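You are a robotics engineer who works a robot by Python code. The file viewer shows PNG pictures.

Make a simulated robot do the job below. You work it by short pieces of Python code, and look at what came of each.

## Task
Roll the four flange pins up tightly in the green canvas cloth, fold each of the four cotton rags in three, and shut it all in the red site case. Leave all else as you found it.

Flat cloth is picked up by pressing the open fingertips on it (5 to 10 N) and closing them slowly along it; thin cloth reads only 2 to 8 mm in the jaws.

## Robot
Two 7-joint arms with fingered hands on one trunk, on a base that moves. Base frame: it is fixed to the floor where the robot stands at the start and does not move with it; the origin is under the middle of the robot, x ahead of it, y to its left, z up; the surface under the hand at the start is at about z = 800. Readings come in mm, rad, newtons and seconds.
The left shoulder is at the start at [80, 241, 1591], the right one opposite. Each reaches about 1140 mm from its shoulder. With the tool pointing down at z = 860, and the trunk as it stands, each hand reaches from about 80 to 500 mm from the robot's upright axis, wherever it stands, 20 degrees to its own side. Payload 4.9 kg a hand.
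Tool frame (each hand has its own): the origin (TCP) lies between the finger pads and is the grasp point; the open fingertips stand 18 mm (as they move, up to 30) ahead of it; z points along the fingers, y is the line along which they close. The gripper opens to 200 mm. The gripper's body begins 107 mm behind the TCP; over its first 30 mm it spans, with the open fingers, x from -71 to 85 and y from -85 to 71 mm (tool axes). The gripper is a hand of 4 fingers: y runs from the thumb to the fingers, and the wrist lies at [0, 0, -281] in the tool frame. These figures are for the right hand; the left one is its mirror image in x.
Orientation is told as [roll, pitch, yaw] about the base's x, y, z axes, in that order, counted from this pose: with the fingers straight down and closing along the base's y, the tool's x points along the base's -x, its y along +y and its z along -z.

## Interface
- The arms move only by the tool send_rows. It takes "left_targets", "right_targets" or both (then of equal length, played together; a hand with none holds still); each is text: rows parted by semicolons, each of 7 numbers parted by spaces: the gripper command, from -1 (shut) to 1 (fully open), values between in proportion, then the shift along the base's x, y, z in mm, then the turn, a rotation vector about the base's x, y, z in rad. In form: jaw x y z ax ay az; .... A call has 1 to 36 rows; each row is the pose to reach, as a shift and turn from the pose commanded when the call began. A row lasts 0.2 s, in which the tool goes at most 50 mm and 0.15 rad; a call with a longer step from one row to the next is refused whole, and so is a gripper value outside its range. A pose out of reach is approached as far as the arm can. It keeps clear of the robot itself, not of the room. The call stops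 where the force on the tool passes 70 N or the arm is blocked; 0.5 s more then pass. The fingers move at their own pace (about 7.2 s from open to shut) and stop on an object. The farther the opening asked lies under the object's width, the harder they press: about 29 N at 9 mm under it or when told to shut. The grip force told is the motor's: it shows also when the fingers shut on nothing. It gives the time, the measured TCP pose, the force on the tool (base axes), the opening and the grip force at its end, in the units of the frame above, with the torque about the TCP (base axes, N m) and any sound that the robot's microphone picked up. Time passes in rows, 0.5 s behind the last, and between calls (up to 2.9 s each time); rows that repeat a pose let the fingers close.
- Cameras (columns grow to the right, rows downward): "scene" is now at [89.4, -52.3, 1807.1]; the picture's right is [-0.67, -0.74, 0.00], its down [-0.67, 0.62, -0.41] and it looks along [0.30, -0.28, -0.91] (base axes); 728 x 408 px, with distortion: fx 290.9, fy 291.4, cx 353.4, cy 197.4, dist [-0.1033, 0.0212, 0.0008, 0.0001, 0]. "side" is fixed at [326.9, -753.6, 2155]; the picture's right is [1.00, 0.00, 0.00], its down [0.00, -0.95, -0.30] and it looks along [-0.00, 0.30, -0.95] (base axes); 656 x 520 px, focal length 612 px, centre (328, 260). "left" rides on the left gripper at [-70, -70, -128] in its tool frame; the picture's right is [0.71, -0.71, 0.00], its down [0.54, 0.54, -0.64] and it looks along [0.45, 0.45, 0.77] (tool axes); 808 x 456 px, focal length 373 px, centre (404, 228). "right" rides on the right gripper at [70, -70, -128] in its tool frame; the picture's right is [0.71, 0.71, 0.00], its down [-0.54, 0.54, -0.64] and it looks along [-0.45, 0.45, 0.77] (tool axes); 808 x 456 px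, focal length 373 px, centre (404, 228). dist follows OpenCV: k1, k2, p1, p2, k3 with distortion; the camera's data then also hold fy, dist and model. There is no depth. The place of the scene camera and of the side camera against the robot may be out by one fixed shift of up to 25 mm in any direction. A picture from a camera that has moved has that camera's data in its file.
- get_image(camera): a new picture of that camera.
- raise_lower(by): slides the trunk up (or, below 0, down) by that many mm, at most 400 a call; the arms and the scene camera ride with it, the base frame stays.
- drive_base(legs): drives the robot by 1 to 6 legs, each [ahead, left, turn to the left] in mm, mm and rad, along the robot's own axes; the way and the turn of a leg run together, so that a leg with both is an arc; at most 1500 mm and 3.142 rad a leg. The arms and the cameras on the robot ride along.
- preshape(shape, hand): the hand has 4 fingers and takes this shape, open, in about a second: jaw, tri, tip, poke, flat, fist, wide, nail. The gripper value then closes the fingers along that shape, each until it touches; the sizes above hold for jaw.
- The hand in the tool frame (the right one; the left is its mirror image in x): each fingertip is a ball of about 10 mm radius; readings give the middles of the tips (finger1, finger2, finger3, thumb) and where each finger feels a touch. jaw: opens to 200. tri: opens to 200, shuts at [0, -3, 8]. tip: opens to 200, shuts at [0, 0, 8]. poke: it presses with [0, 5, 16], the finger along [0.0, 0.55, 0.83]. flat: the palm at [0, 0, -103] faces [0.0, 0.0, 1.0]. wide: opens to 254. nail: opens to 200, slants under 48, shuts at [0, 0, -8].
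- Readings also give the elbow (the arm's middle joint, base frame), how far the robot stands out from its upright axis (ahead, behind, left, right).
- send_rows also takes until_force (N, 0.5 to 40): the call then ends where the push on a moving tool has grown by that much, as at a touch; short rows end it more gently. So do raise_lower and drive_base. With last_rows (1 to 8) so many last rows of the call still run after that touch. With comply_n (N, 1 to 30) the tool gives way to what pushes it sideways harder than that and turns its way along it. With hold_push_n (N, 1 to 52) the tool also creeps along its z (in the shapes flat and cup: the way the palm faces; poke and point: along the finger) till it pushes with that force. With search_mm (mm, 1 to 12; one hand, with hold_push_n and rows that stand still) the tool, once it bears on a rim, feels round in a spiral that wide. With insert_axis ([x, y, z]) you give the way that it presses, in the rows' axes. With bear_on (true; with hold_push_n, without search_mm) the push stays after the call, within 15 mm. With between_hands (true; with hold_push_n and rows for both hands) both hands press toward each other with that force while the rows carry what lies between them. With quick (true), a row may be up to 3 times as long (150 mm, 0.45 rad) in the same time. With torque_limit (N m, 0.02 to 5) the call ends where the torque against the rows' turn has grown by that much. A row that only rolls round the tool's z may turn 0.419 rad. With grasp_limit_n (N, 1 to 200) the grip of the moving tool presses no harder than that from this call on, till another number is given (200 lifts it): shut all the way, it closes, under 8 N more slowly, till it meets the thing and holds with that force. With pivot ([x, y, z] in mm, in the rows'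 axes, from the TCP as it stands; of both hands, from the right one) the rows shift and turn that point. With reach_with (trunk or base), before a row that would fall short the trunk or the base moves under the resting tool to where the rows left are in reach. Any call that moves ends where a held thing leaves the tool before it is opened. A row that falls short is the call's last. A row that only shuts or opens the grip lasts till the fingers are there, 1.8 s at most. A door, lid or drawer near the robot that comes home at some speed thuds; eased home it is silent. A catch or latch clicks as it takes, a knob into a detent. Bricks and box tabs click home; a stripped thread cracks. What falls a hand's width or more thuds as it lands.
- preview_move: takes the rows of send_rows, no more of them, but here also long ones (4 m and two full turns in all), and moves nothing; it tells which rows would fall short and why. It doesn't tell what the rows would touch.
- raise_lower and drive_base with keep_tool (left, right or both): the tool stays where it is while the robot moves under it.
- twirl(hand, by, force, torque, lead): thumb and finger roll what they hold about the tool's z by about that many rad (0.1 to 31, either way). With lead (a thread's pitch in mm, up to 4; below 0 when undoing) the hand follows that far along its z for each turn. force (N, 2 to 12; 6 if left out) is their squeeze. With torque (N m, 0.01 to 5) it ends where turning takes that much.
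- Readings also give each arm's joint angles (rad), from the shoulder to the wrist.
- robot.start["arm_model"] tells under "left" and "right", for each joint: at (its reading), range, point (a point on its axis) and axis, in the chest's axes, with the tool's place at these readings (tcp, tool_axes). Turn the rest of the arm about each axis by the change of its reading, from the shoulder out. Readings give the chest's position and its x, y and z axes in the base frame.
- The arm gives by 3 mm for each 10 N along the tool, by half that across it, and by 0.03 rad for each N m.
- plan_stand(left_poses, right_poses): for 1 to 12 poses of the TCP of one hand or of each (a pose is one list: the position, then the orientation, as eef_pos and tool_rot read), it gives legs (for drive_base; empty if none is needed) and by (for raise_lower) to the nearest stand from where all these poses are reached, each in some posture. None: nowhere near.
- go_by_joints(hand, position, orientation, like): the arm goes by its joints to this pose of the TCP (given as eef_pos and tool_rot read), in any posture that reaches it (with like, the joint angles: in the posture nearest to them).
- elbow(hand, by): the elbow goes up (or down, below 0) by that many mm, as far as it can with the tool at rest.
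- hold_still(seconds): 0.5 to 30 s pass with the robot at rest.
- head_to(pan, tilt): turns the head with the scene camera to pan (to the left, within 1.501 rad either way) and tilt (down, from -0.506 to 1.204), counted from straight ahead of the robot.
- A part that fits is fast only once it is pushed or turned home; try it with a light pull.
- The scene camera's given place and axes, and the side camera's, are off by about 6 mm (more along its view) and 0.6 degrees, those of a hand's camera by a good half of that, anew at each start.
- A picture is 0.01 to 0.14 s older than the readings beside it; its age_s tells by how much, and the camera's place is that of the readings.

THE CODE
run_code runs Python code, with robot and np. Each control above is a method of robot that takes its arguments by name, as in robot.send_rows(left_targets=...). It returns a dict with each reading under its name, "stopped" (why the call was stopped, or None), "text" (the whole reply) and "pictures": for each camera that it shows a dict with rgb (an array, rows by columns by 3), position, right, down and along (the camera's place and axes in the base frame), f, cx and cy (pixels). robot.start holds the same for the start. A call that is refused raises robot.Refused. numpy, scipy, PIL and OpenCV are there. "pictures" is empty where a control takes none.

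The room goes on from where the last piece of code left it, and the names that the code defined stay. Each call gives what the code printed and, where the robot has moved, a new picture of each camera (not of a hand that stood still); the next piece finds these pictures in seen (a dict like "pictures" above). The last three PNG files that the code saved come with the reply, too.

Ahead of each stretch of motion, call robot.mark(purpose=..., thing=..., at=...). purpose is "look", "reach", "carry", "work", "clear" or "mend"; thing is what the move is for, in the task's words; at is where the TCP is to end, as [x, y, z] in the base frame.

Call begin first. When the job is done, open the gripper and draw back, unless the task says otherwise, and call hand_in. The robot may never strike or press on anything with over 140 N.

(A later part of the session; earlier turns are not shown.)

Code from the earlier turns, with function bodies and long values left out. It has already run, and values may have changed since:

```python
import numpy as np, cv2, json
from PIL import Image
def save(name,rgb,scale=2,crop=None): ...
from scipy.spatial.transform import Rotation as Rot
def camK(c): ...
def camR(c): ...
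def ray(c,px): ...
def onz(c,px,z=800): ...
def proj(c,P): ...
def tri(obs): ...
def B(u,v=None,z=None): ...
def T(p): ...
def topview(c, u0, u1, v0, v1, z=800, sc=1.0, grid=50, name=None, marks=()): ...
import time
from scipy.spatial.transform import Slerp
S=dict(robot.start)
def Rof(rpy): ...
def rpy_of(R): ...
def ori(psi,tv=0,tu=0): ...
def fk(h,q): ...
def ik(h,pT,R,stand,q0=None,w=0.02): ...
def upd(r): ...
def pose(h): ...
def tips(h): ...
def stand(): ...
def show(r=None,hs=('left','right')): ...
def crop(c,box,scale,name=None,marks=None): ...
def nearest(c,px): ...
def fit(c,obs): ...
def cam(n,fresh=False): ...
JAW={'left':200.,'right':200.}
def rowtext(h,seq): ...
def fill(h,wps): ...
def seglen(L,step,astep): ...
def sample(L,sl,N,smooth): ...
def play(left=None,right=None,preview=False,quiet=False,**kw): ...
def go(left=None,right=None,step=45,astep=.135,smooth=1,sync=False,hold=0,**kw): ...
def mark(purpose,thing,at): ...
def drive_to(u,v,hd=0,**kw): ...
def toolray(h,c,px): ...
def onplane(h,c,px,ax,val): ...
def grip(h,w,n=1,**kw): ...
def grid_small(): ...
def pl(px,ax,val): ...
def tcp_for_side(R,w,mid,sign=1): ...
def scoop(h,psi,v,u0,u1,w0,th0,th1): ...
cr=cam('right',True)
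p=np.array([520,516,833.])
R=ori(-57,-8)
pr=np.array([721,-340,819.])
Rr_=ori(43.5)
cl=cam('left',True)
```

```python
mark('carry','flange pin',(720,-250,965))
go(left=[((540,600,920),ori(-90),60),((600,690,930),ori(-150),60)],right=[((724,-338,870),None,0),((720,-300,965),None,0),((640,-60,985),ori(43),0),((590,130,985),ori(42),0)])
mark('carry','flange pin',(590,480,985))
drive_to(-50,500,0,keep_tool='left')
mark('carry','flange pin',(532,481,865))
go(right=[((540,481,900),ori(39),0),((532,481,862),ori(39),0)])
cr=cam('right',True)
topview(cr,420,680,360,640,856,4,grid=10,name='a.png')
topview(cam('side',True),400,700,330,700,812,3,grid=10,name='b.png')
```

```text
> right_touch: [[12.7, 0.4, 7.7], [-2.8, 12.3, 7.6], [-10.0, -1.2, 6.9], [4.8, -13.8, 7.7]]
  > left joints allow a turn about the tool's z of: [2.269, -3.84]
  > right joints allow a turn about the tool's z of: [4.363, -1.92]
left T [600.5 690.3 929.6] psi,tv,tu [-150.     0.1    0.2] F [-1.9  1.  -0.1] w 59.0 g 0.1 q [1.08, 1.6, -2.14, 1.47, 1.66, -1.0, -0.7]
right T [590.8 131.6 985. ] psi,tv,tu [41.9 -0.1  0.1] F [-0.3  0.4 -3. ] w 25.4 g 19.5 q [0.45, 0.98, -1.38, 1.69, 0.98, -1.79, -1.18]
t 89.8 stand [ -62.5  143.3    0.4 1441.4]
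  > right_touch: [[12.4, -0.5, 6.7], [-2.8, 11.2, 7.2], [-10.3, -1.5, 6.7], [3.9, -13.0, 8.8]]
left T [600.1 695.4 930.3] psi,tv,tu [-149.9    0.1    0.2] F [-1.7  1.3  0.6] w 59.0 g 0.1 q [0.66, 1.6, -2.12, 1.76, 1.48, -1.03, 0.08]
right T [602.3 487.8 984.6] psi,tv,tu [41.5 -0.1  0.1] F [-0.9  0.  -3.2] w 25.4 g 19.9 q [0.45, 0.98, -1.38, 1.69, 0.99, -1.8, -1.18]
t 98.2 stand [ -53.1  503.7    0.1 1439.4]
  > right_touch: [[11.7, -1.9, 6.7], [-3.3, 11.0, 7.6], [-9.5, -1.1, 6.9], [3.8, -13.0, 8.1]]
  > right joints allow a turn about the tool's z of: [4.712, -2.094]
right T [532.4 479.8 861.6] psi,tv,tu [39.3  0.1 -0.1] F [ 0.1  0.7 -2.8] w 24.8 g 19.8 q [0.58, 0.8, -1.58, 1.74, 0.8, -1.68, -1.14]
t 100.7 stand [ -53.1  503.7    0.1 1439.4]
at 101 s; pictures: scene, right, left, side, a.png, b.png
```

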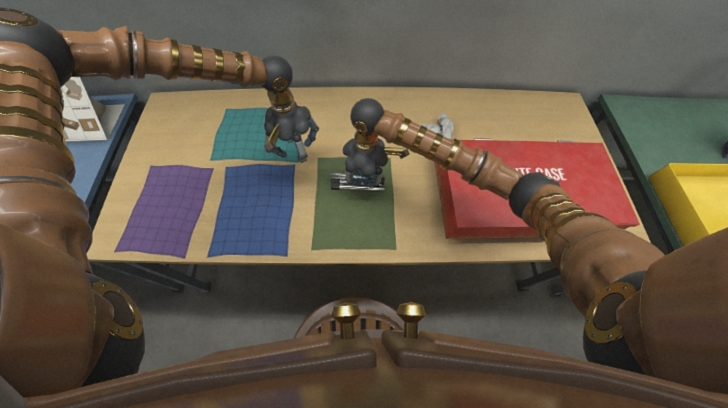

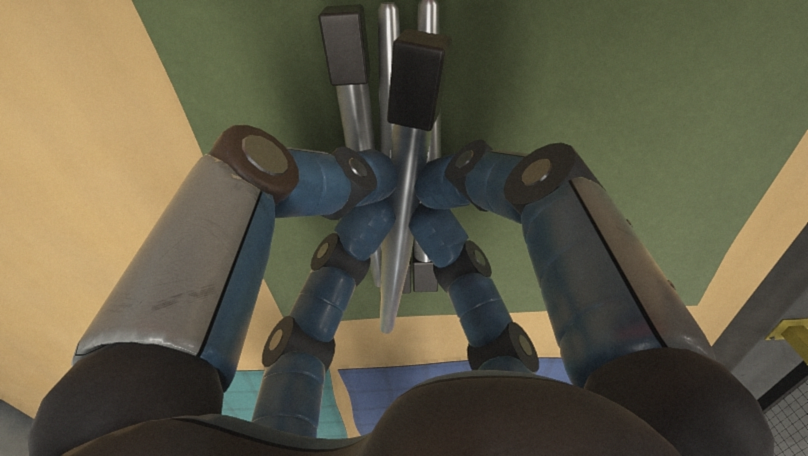

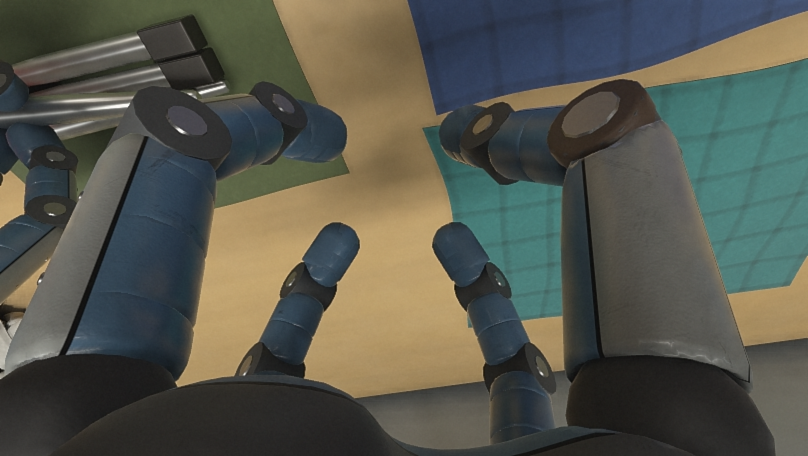

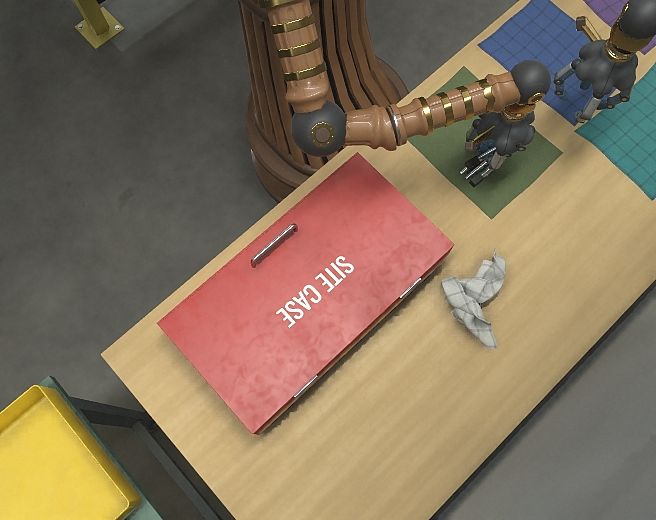

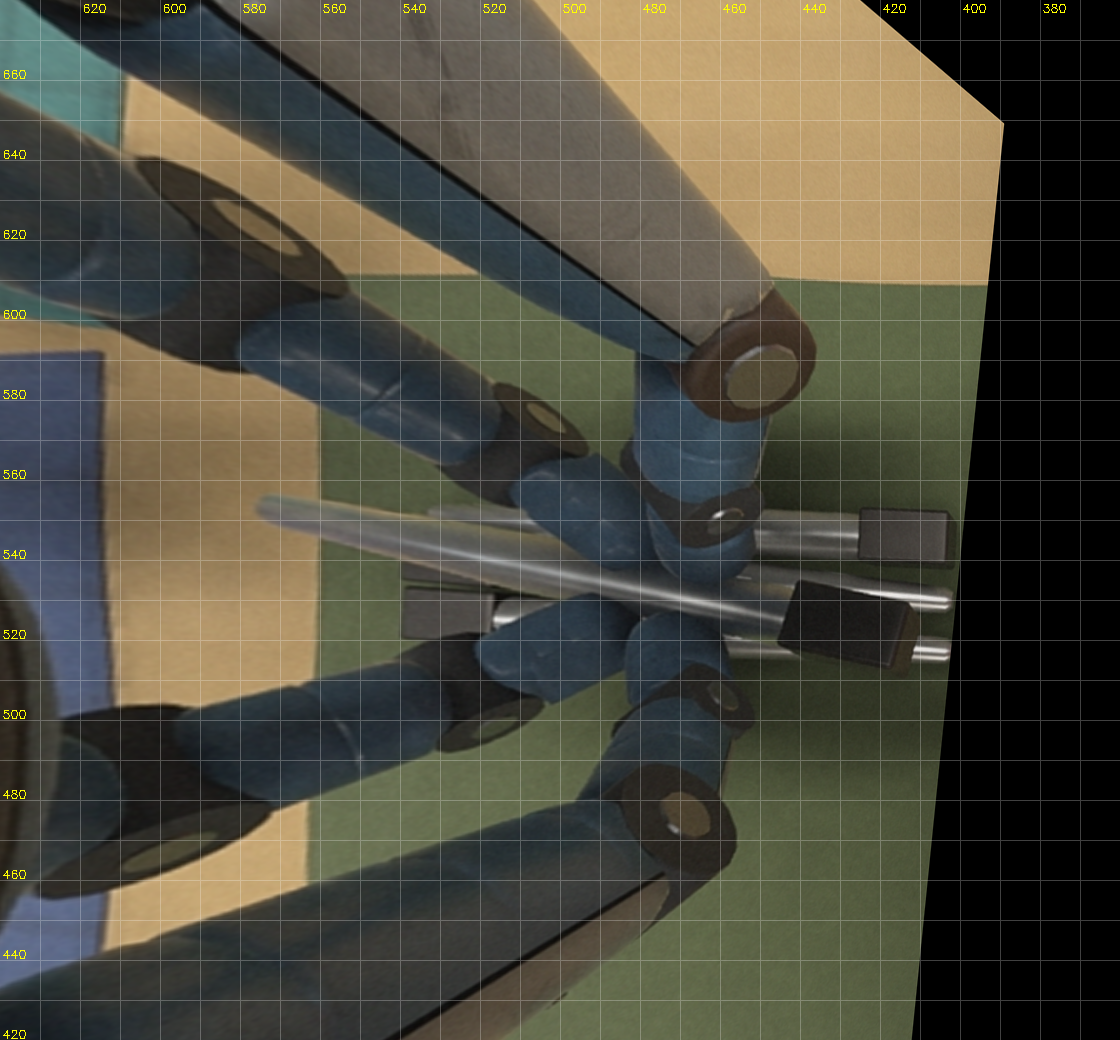

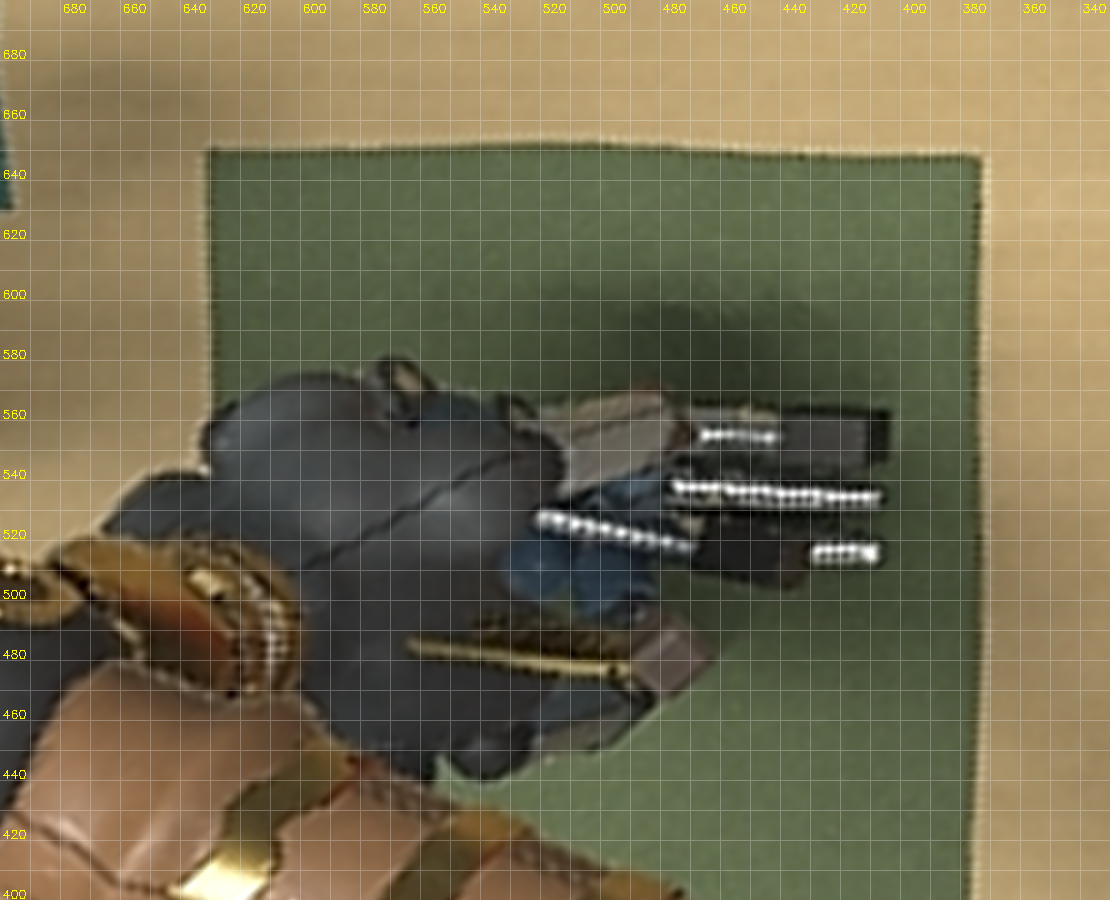

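```python
mark('carry','flange pin',(531.5,480,832))
go(right=[((531.5,480,845),ori(47),0)],step=20,quiet=True)
go(right=[((531.5,480,828),None,0)],step=3,smooth=0,until_force=6)
print(tips('right'))
```

```text
STOPPED: stopped in row 6 (right hand): the force on the tool changed by as much as was asked; the commanded pose now lies on the row's line, as far along as the tool got
  > right_touch: [[12.6, -0.7, 6.8], [-2.9, 12.2, 6.4], [-9.8, -1.6, 6.4], [3.9, -13.4, 7.8]]
  > right joints allow a turn about the tool's z of: [4.887, -2.094]
  > stopped in row 6 (right hand): the force on the tool changed by as much as was asked; the commanded pose now lies on the row's line, as far along as the tool got
right T [531.1 480.4 835.5] psi,tv,tu [46.6 -0.   0.4] F [-0.7  0.8 -0.8] w 24.8 g 19.8 q [0.59, 0.8, -1.63, 1.7, 0.8, -1.61, -1.27]
t 103.4 stand [ -53.1  503.7    0.1 1439.4]
[[518.  471.  830.2]
 [518.3 491.1 830.6]
 [544.6 486.3 830.8]
 [544.3 467.3 829.3]]
at 103 s; pictures: scene, right, side
```

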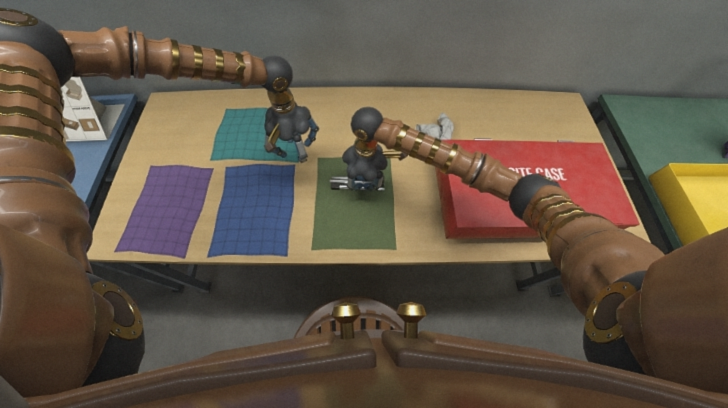

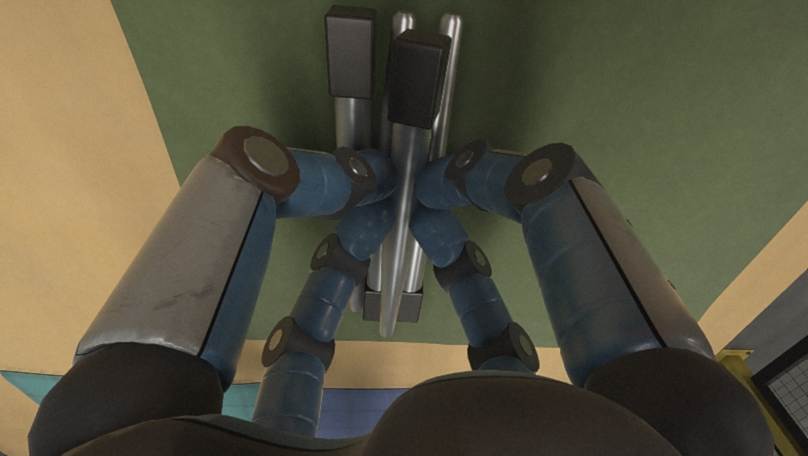

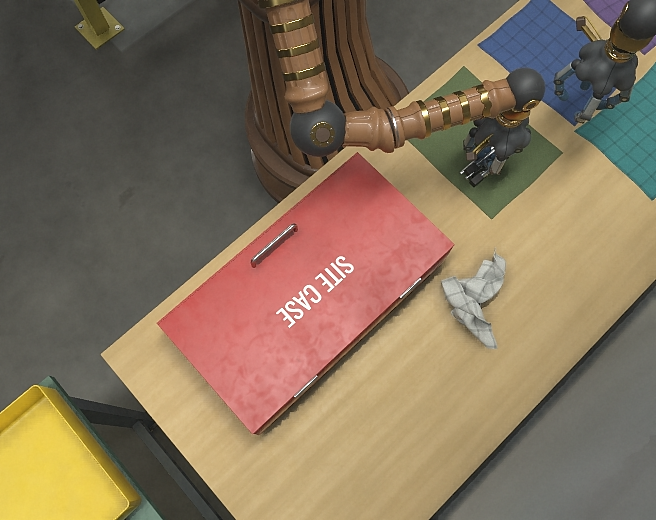

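```python
mark('clear','flange pin',(531,480,880))
p,R=pose('right');p=T(p)
play(right=[(p+[0,0,1.5],R,40)],quiet=True)
play(right=[(p+[0,0,10],R,46),(p+[0,0,30],R,50),(p+[8,-8,55],R,50)],quiet=True)
mark('reach','green canvas cloth',(630,385,900))
go(right=[((620,375,910),ori(0),50)],left=[((620,650,910),ori(-180),50)],quiet=True)
r=robot.preshape(shape='tip',hand='left');upd(r)
r=robot.preshape(shape='tip',hand='right');show(r)
JAW.update(left=200.,right=200.)
print(S['left_fingertips'],S['right_fingertips'])
crop(cam('scene',True),(220,60,500,260),5,'a.png')
topview(cam('side',True),400,700,330,700,812,3,grid=10,name='b.png')
```

```text
left T [620.4 650.  910.2] psi,tv,tu [-179.8   -0.3    0.1] F [-1.1  0.1 -1.2] w 199.1 g 0.0 q [0.55, 1.56, -2.12, 1.66, 1.48, -1.02, -0.43]
right T [619.8 374.6 910.1] psi,tv,tu [ 0.1 -0.1 -0.2] F [ 1.2 -0.  -1.1] w 190.9 g 0.0 q [0.66, 0.8, -1.36, 1.65, 0.8, -1.78, -0.75]
t 110.1 stand [ -53.1  503.7    0.1 1439.8]
[[-145.8, -0.4, -12.5], [0.7, 108.7, 7.9], [145.8, -0.4, -13.0], [-0.4, -109.6, 7.9]] [[141.1, 0.2, -7.8], [0.1, 109.0, 8.7], [-141.5, 0.3, -8.4], [0.8, -108.2, 8.7]]
at 110 s; pictures: scene, right, left, side, a.png, b.png
```

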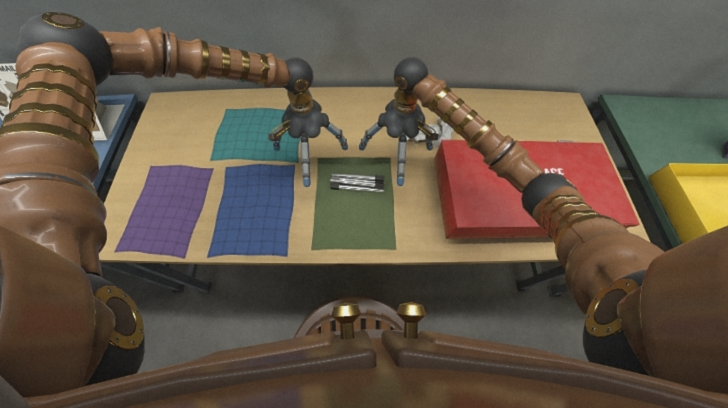

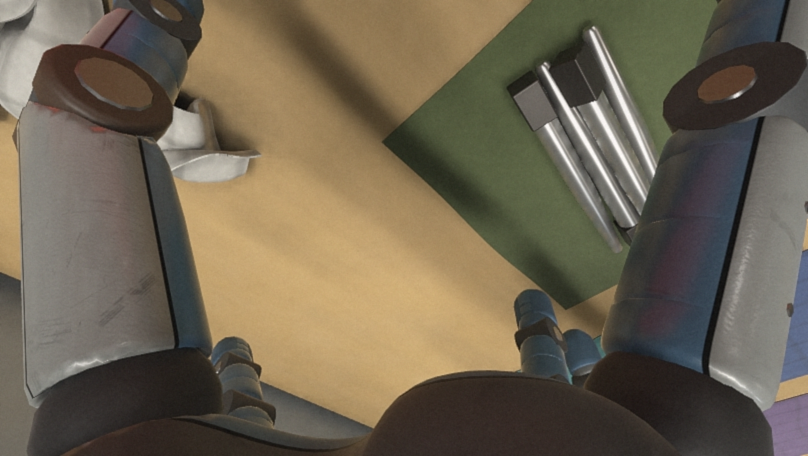

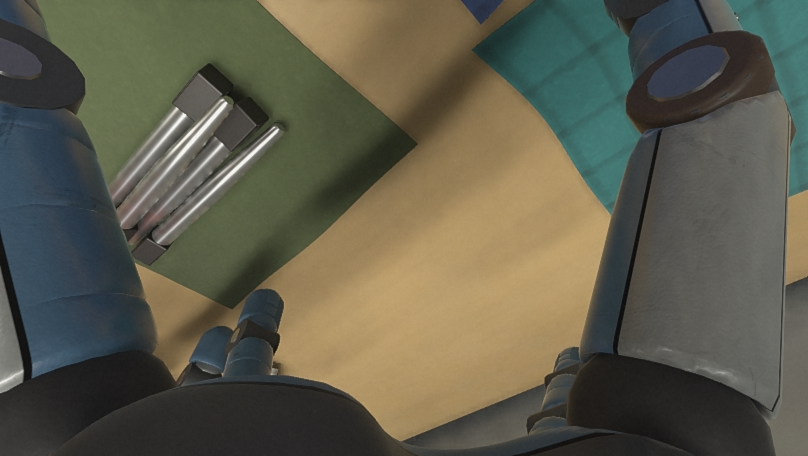

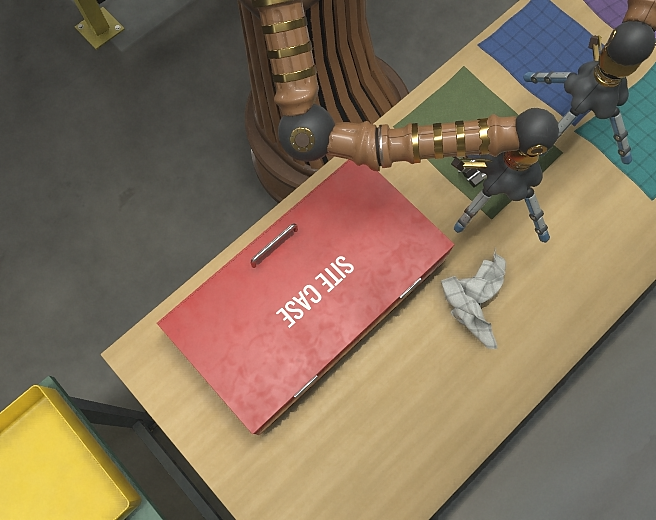

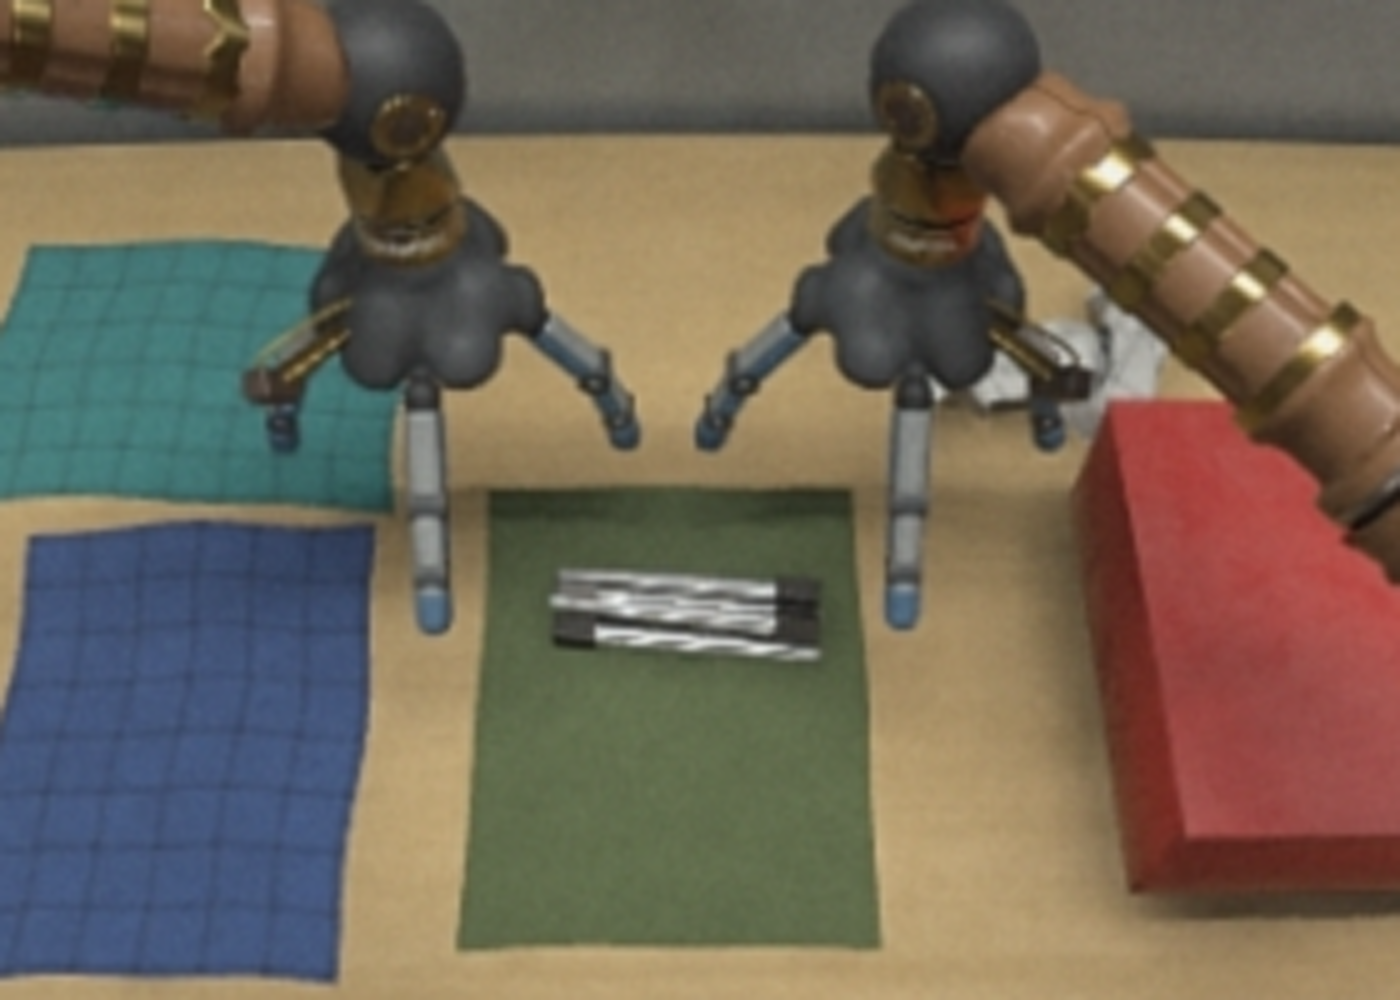

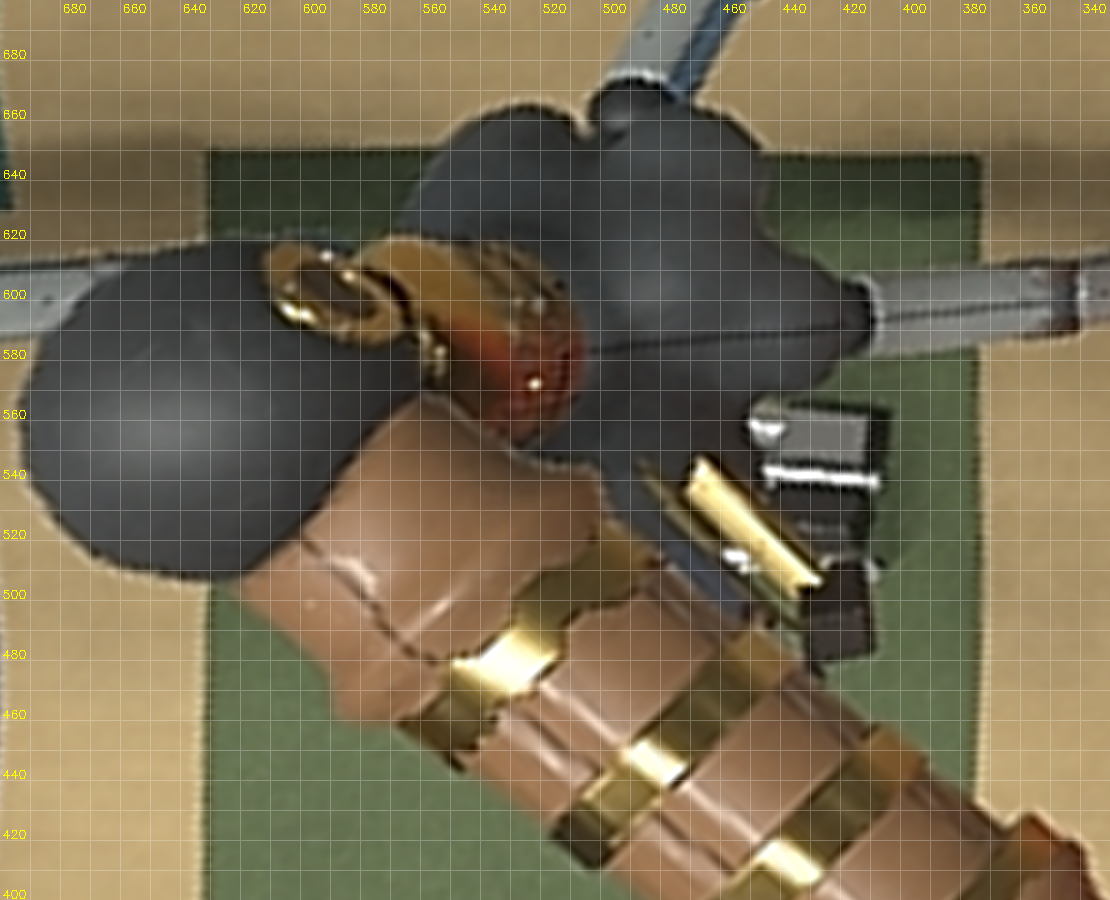

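```python
cl=cam('left',True);cr=cam('right',True)
cR=T(onz(cr,(384,141),802));cL=T(onz(cl,(417,145),802));print(cR,cL)
def ease(t): t=np.clip(t,0,1);return t*t*(3-2*t)
def slow_to(h,p,R,w,n,zf=None):
    p0,R0_=pose(h);p0=T(p0);sl=Slerp([0,1],Rot.from_matrix([R0_,R]))
    return [(p0+(np.array(p,float)-p0)*ease((i+1)/n),sl(ease((i+1)/n)).as_matrix(),w) for i in range(n)]
pR=np.array([cR[0]-13,cR[1]+33,826]);pL=np.array([cL[0]-13,cL[1]-33,826])
mark('reach','green canvas cloth',pR)
play(left=slow_to('left',pL,ori(-180),30,30),right=slow_to('right',pR,ori(0),30,30))
play(left=[(pL-[0,0,3],ori(-180),30)]*6,right=[(pR-[0,0,3],ori(0),30)]*6,hold_push_n=7,grasp_limit_n=25)
print(tips('left'),tips('right'))
```

```text
[645.  379.1 802. ] [643.5 638.  802. ]
  > left joints allow a turn about the tool's z of: [2.443, -3.491]
  > right joints allow a turn about the tool's z of: [4.189, -2.443]
left T [630.  604.9 825.8] psi,tv,tu [179.7   0.1   0.1] F [-1.7  1.   0.2] w 29.0 g 0.0 q [0.42, 1.41, -2.16, 1.46, 1.44, -0.98, -0.45]
right T [631.6 412.3 825.9] psi,tv,tu [0.1 0.2 0.1] F [0.5 0.4 0.1] w 30.2 g 0.1 q [0.55, 0.76, -1.38, 1.45, 0.75, -1.61, -0.77]
t 119.7 stand [ -53.1  503.7    0.1 1440.1]
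  > left_mean force: [0.12, 2.18, 5.69]
  > right_mean force: [-0.26, 0.97, 6.27]
  > left joints allow a turn about the tool's z of: [2.443, -4.014]
  > right joints allow a turn about the tool's z of: [4.189, -2.443]
left T [630.5 605.2 819.8] psi,tv,tu [-179.8    0.1   -0.1] F [-2.2  1.3  6.8] w 30.7 g 0.1 q [0.42, 1.4, -2.15, 1.44, 1.44, -0.97, -0.45]
right T [632.6 411.7 819.7] psi,tv,tu [ 0.1  0.1 -0.1] F [-1.2  0.7  8.1] w 28.8 g 0.1 q [0.54, 0.76, -1.38, 1.43, 0.74, -1.6, -0.78]
t 121.3 stand [ -53.1  503.7    0.1 1440.2]
[[484.7 605.2 832.6]
 [630.1 580.  811.5]
 [776.3 606.1 832.5]
 [630.1 629.  811.6]] [[487.  411.9 832.8]
 [632.8 435.3 811.8]
 [777.7 411.4 832.8]
 [632.6 387.3 811.8]]
at 121 s; pictures: scene, right, left, side
```

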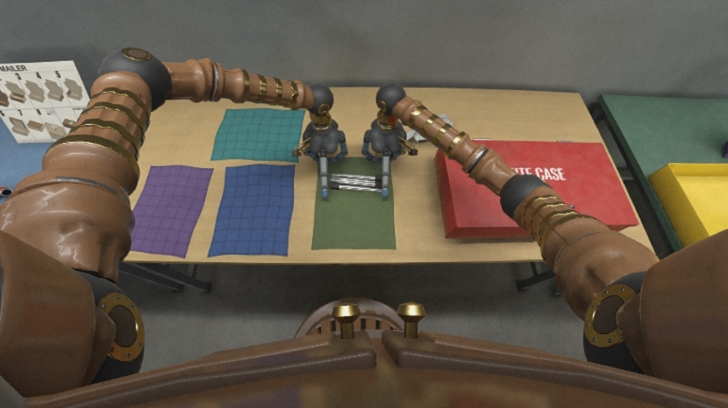

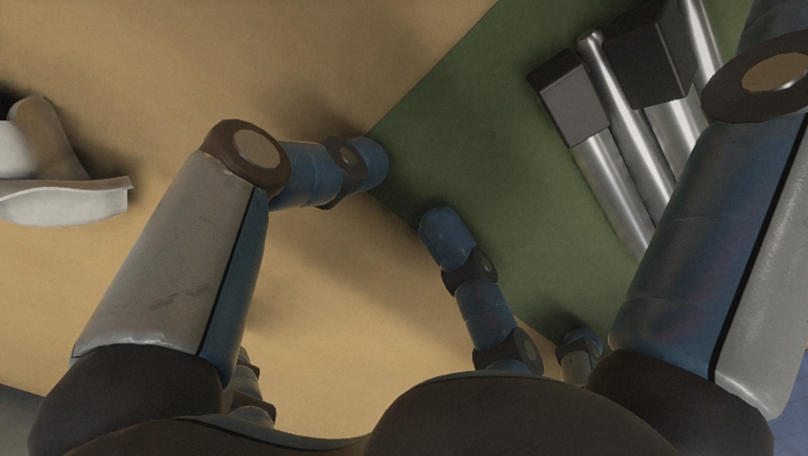

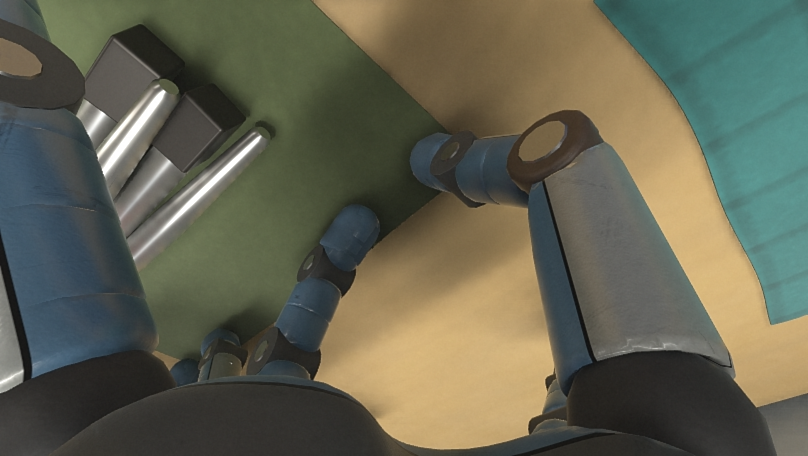

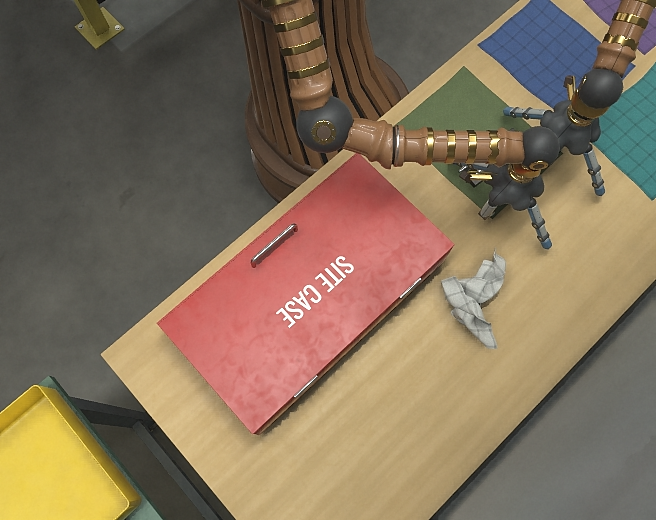

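```python
def pinch(dirs,w0,push=7,limit=25,extra=2,frac=0.5):
    "dirs: {hand: unit vector (table) in which the TCP follows while closing}"
    ws=list(np.arange(w0-5,2.9,-5))+[0]*(1+extra);a={}
    for h,d in dirs.items():
        p,R=pose(h);p=T(p);a[h]=[(p+np.array(d,float)*(w0-w)*frac,R,w) for w in ws]
    return play(**a,hold_push_n=push,grasp_limit_n=limit)
mark('work','green canvas cloth',pR+[0,15,-6])
pinch({'left':(0,-1,0),'right':(0,1,0)},30)
print(S['left_fingertips'],S['right_fingertips'])
```

```text
STOPPED: stopped in row 3 (left hand): the held thing left the tool; the commanded pose is now the measured one
  > right_touch: [[123.9, 0.2, 5.9], -, -, -]
  > left joints allow a turn about the tool's z of: [2.443, -4.014]
  > right joints allow a turn about the tool's z of: [4.189, -2.443]
  > stopped in row 3 (left hand): the held thing left the tool; the commanded pose is now the measured one
left T [630.6 600.8 818.7] psi,tv,tu [-179.8    0.1   -0.4] F [-1.3  0.9  2.8] w 9.4 g 24.8 q [0.42, 1.39, -2.15, 1.44, 1.44, -0.97, -0.45]
right T [631.6 415.7 817. ] psi,tv,tu [0.1 0.2 0.1] F [0.  0.9 0.4] w 15.3 g 25.3 q [0.53, 0.76, -1.38, 1.43, 0.74, -1.59, -0.78]
t 122.4 stand [ -53.1  503.7    0.1 1440.3]
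[[-145.8, -0.4, -12.5], [0.2, 14.9, 7.4], [145.3, 0.0, -11.9], [-0.8, -15.2, 7.6]] [[129.0, 0.4, -1.1], [-0.2, 3.7, -2.0], [-127.7, 0.4, -0.4], [-0.4, -10.1, 2.2]]
at 123 s; pictures: scene, right, left, side
```

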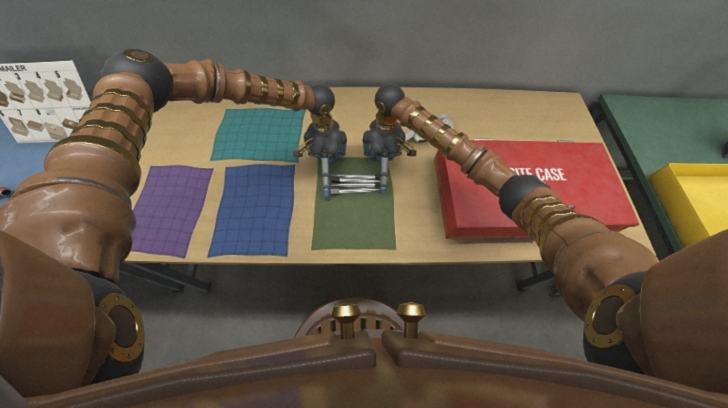

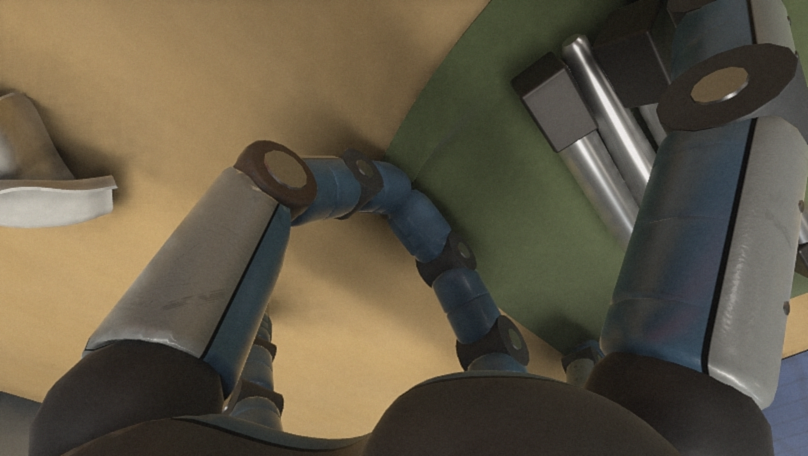

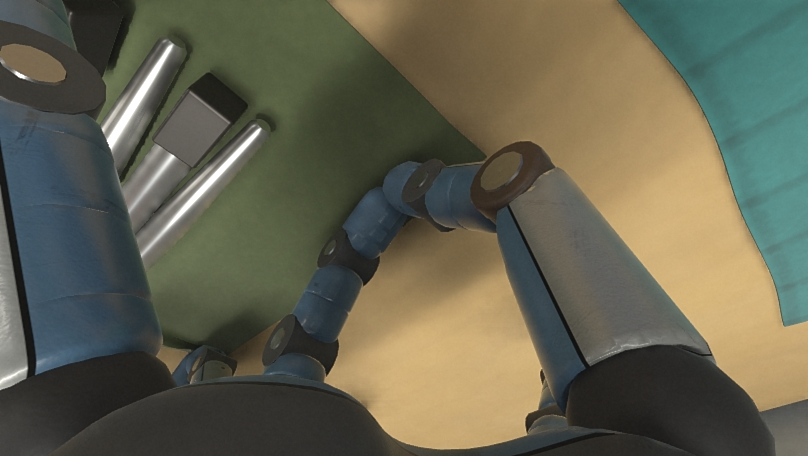

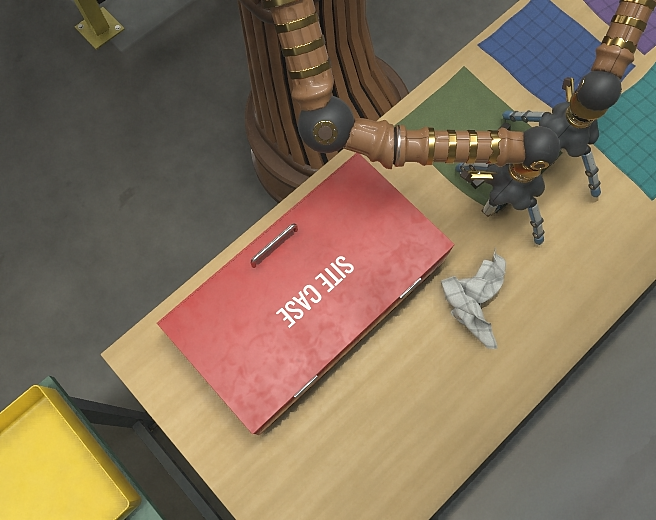

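```python
cl=cam('left',True);cr=cam('right',True)
a=crop(cl,(250,80,560,300),4);b=crop(cr,(280,60,590,280),4)
Image.fromarray(a).save('a.png');Image.fromarray(b).save('b.png')
topview(cam('scene',True),280,720,300,720,810,2.5,grid=20,name='c.png')
print(robot.get_image(camera='left').keys())
```

```text
dict_keys(['stopped', 'text', 'taken', 'pictures'])
at 124 s; pictures: a.png, b.png, c.png
```

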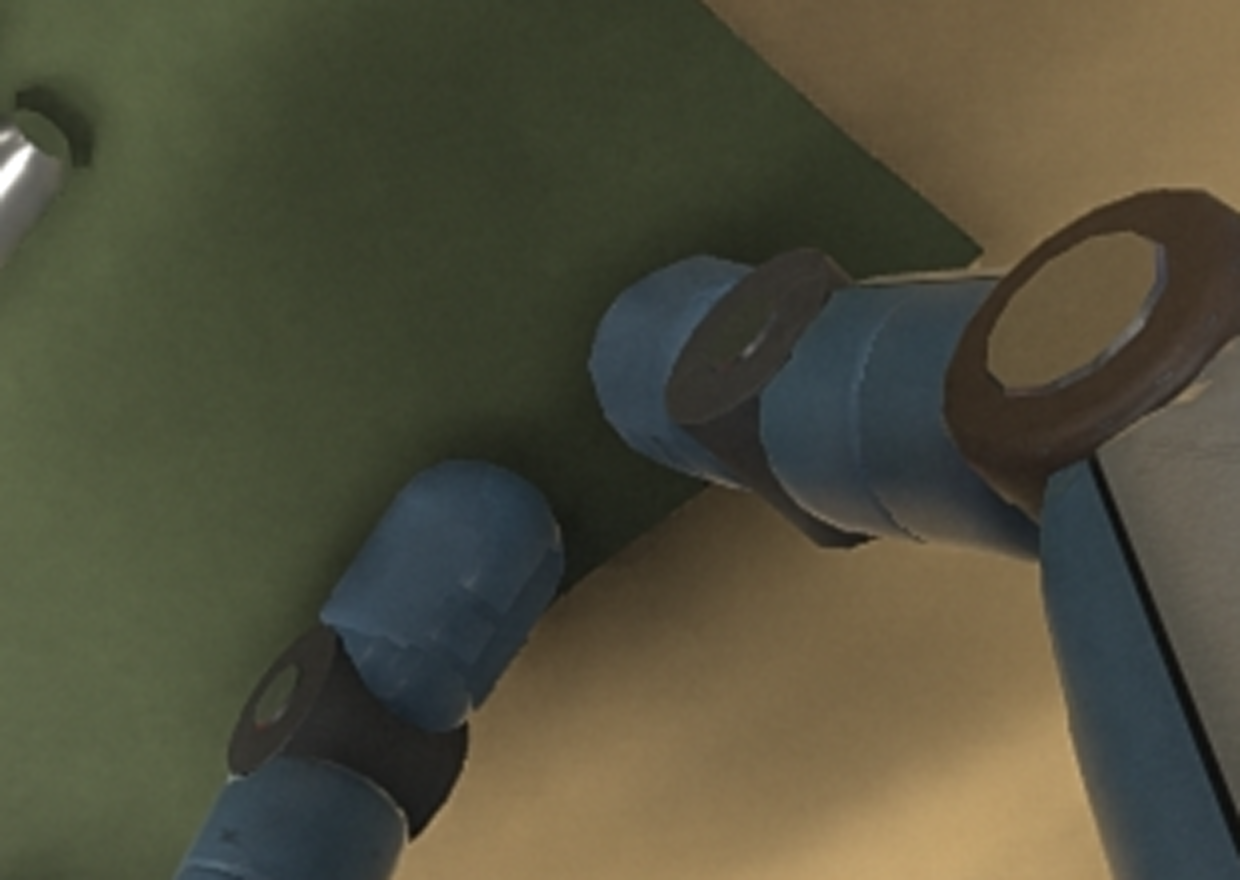

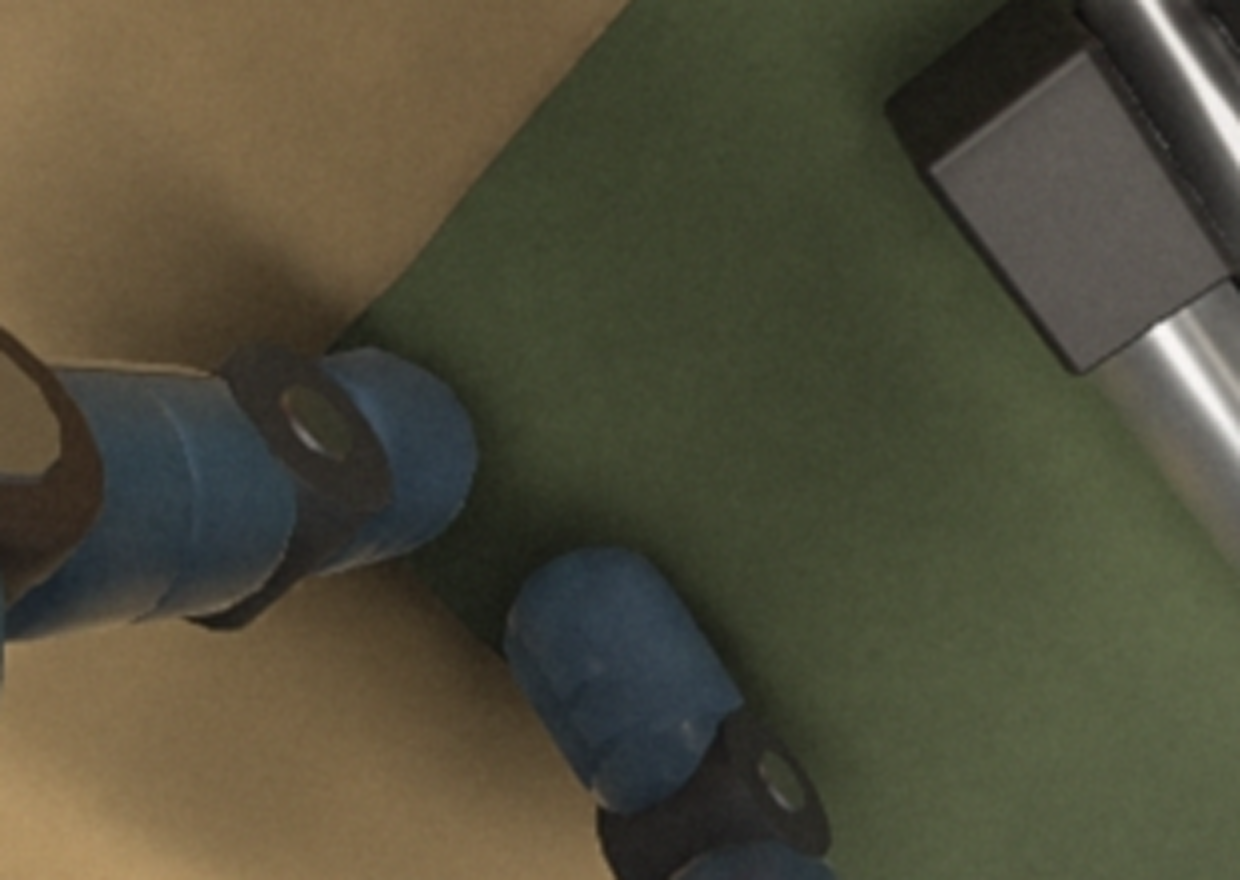

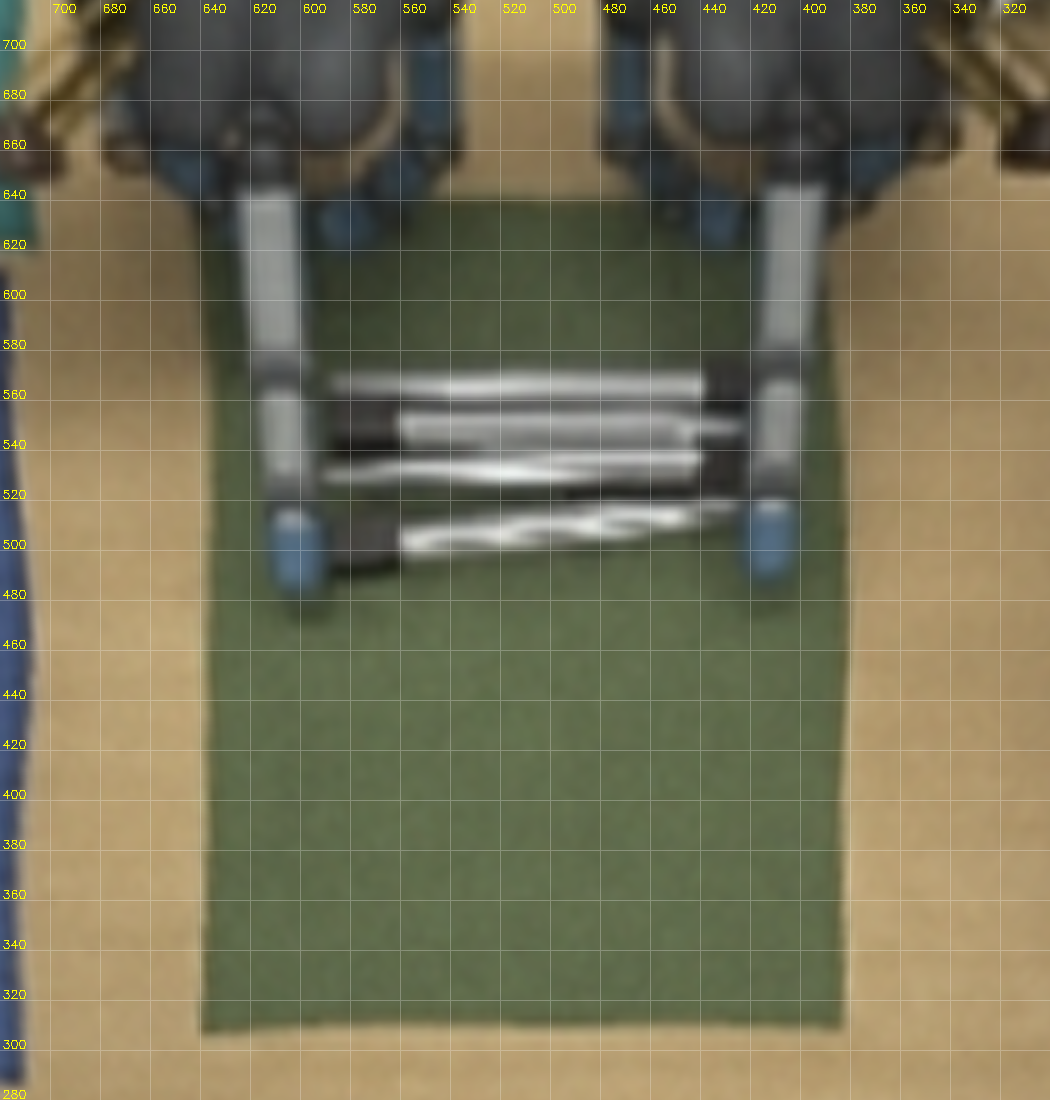

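```python
mark('mend','green canvas cloth',(620,418,835))
t0=time.time()
pl_,Rl=pose('left');pl_=T(pl_);pr,Rr_=pose('right');pr=T(pr)
play(left=[(pl_+[0,0,z],Rl,15) for z in (6,14)]+[(pl_+[-10*f,0,14+6*f],ori(-180-20*f),60) for f in ease(np.linspace(.1,1,9))],
     right=[(pr+[0,0,z],Rr_,15) for z in (6,14)]+[(pr+[-10*f,3*f,14+8*f],ori(20*f),60) for f in ease(np.linspace(.1,1,9))])
print(time.time()-t0,tips('left'),tips('right'))
cl=cam('left',True);cr=cam('right',True)
a=topview(cl,480,700,500,700,802,3.5,grid=20,marks=tips('left'));b=topview(cr,480,700,320,520,802,3.5,grid=20,marks=tips('right'))
Image.fromarray(np.hstack([a,b])).save('a.png')
```

```text
> left joints allow a turn about the tool's z of: [2.094, -3.84]
  > right joints allow a turn about the tool's z of: [4.538, -2.094]
left T [620.7 601.  836.5] psi,tv,tu [160.3   0.   -0. ] F [-0.9  0.3  0.4] w 60.5 g 0.1 q [0.43, 1.43, -2.16, 1.51, 1.44, -0.98, -0.75]
right T [622.  418.6 838.5] psi,tv,tu [19.8  0.2 -0.1] F [-0.1  0.8 -0.9] w 59.4 g 0.1 q [0.56, 0.8, -1.44, 1.5, 0.79, -1.61, -1.05]
t 126.4 stand [ -53.1  503.7    0.1 1439.9]
1.8984177112579346 [[483.5 650.6 849. ]
 [607.2 564.3 827.7]
 [755.6 552.  847.6]
 [634.3 638.3 827.9]] [[484.6 369.1 852. ]
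 [608.4 454.7 831. ]
 [759.3 468.3 851.6]
 [635.4 381.8 830.3]]
at 126 s; pictures: scene, right, left, side, a.png
```

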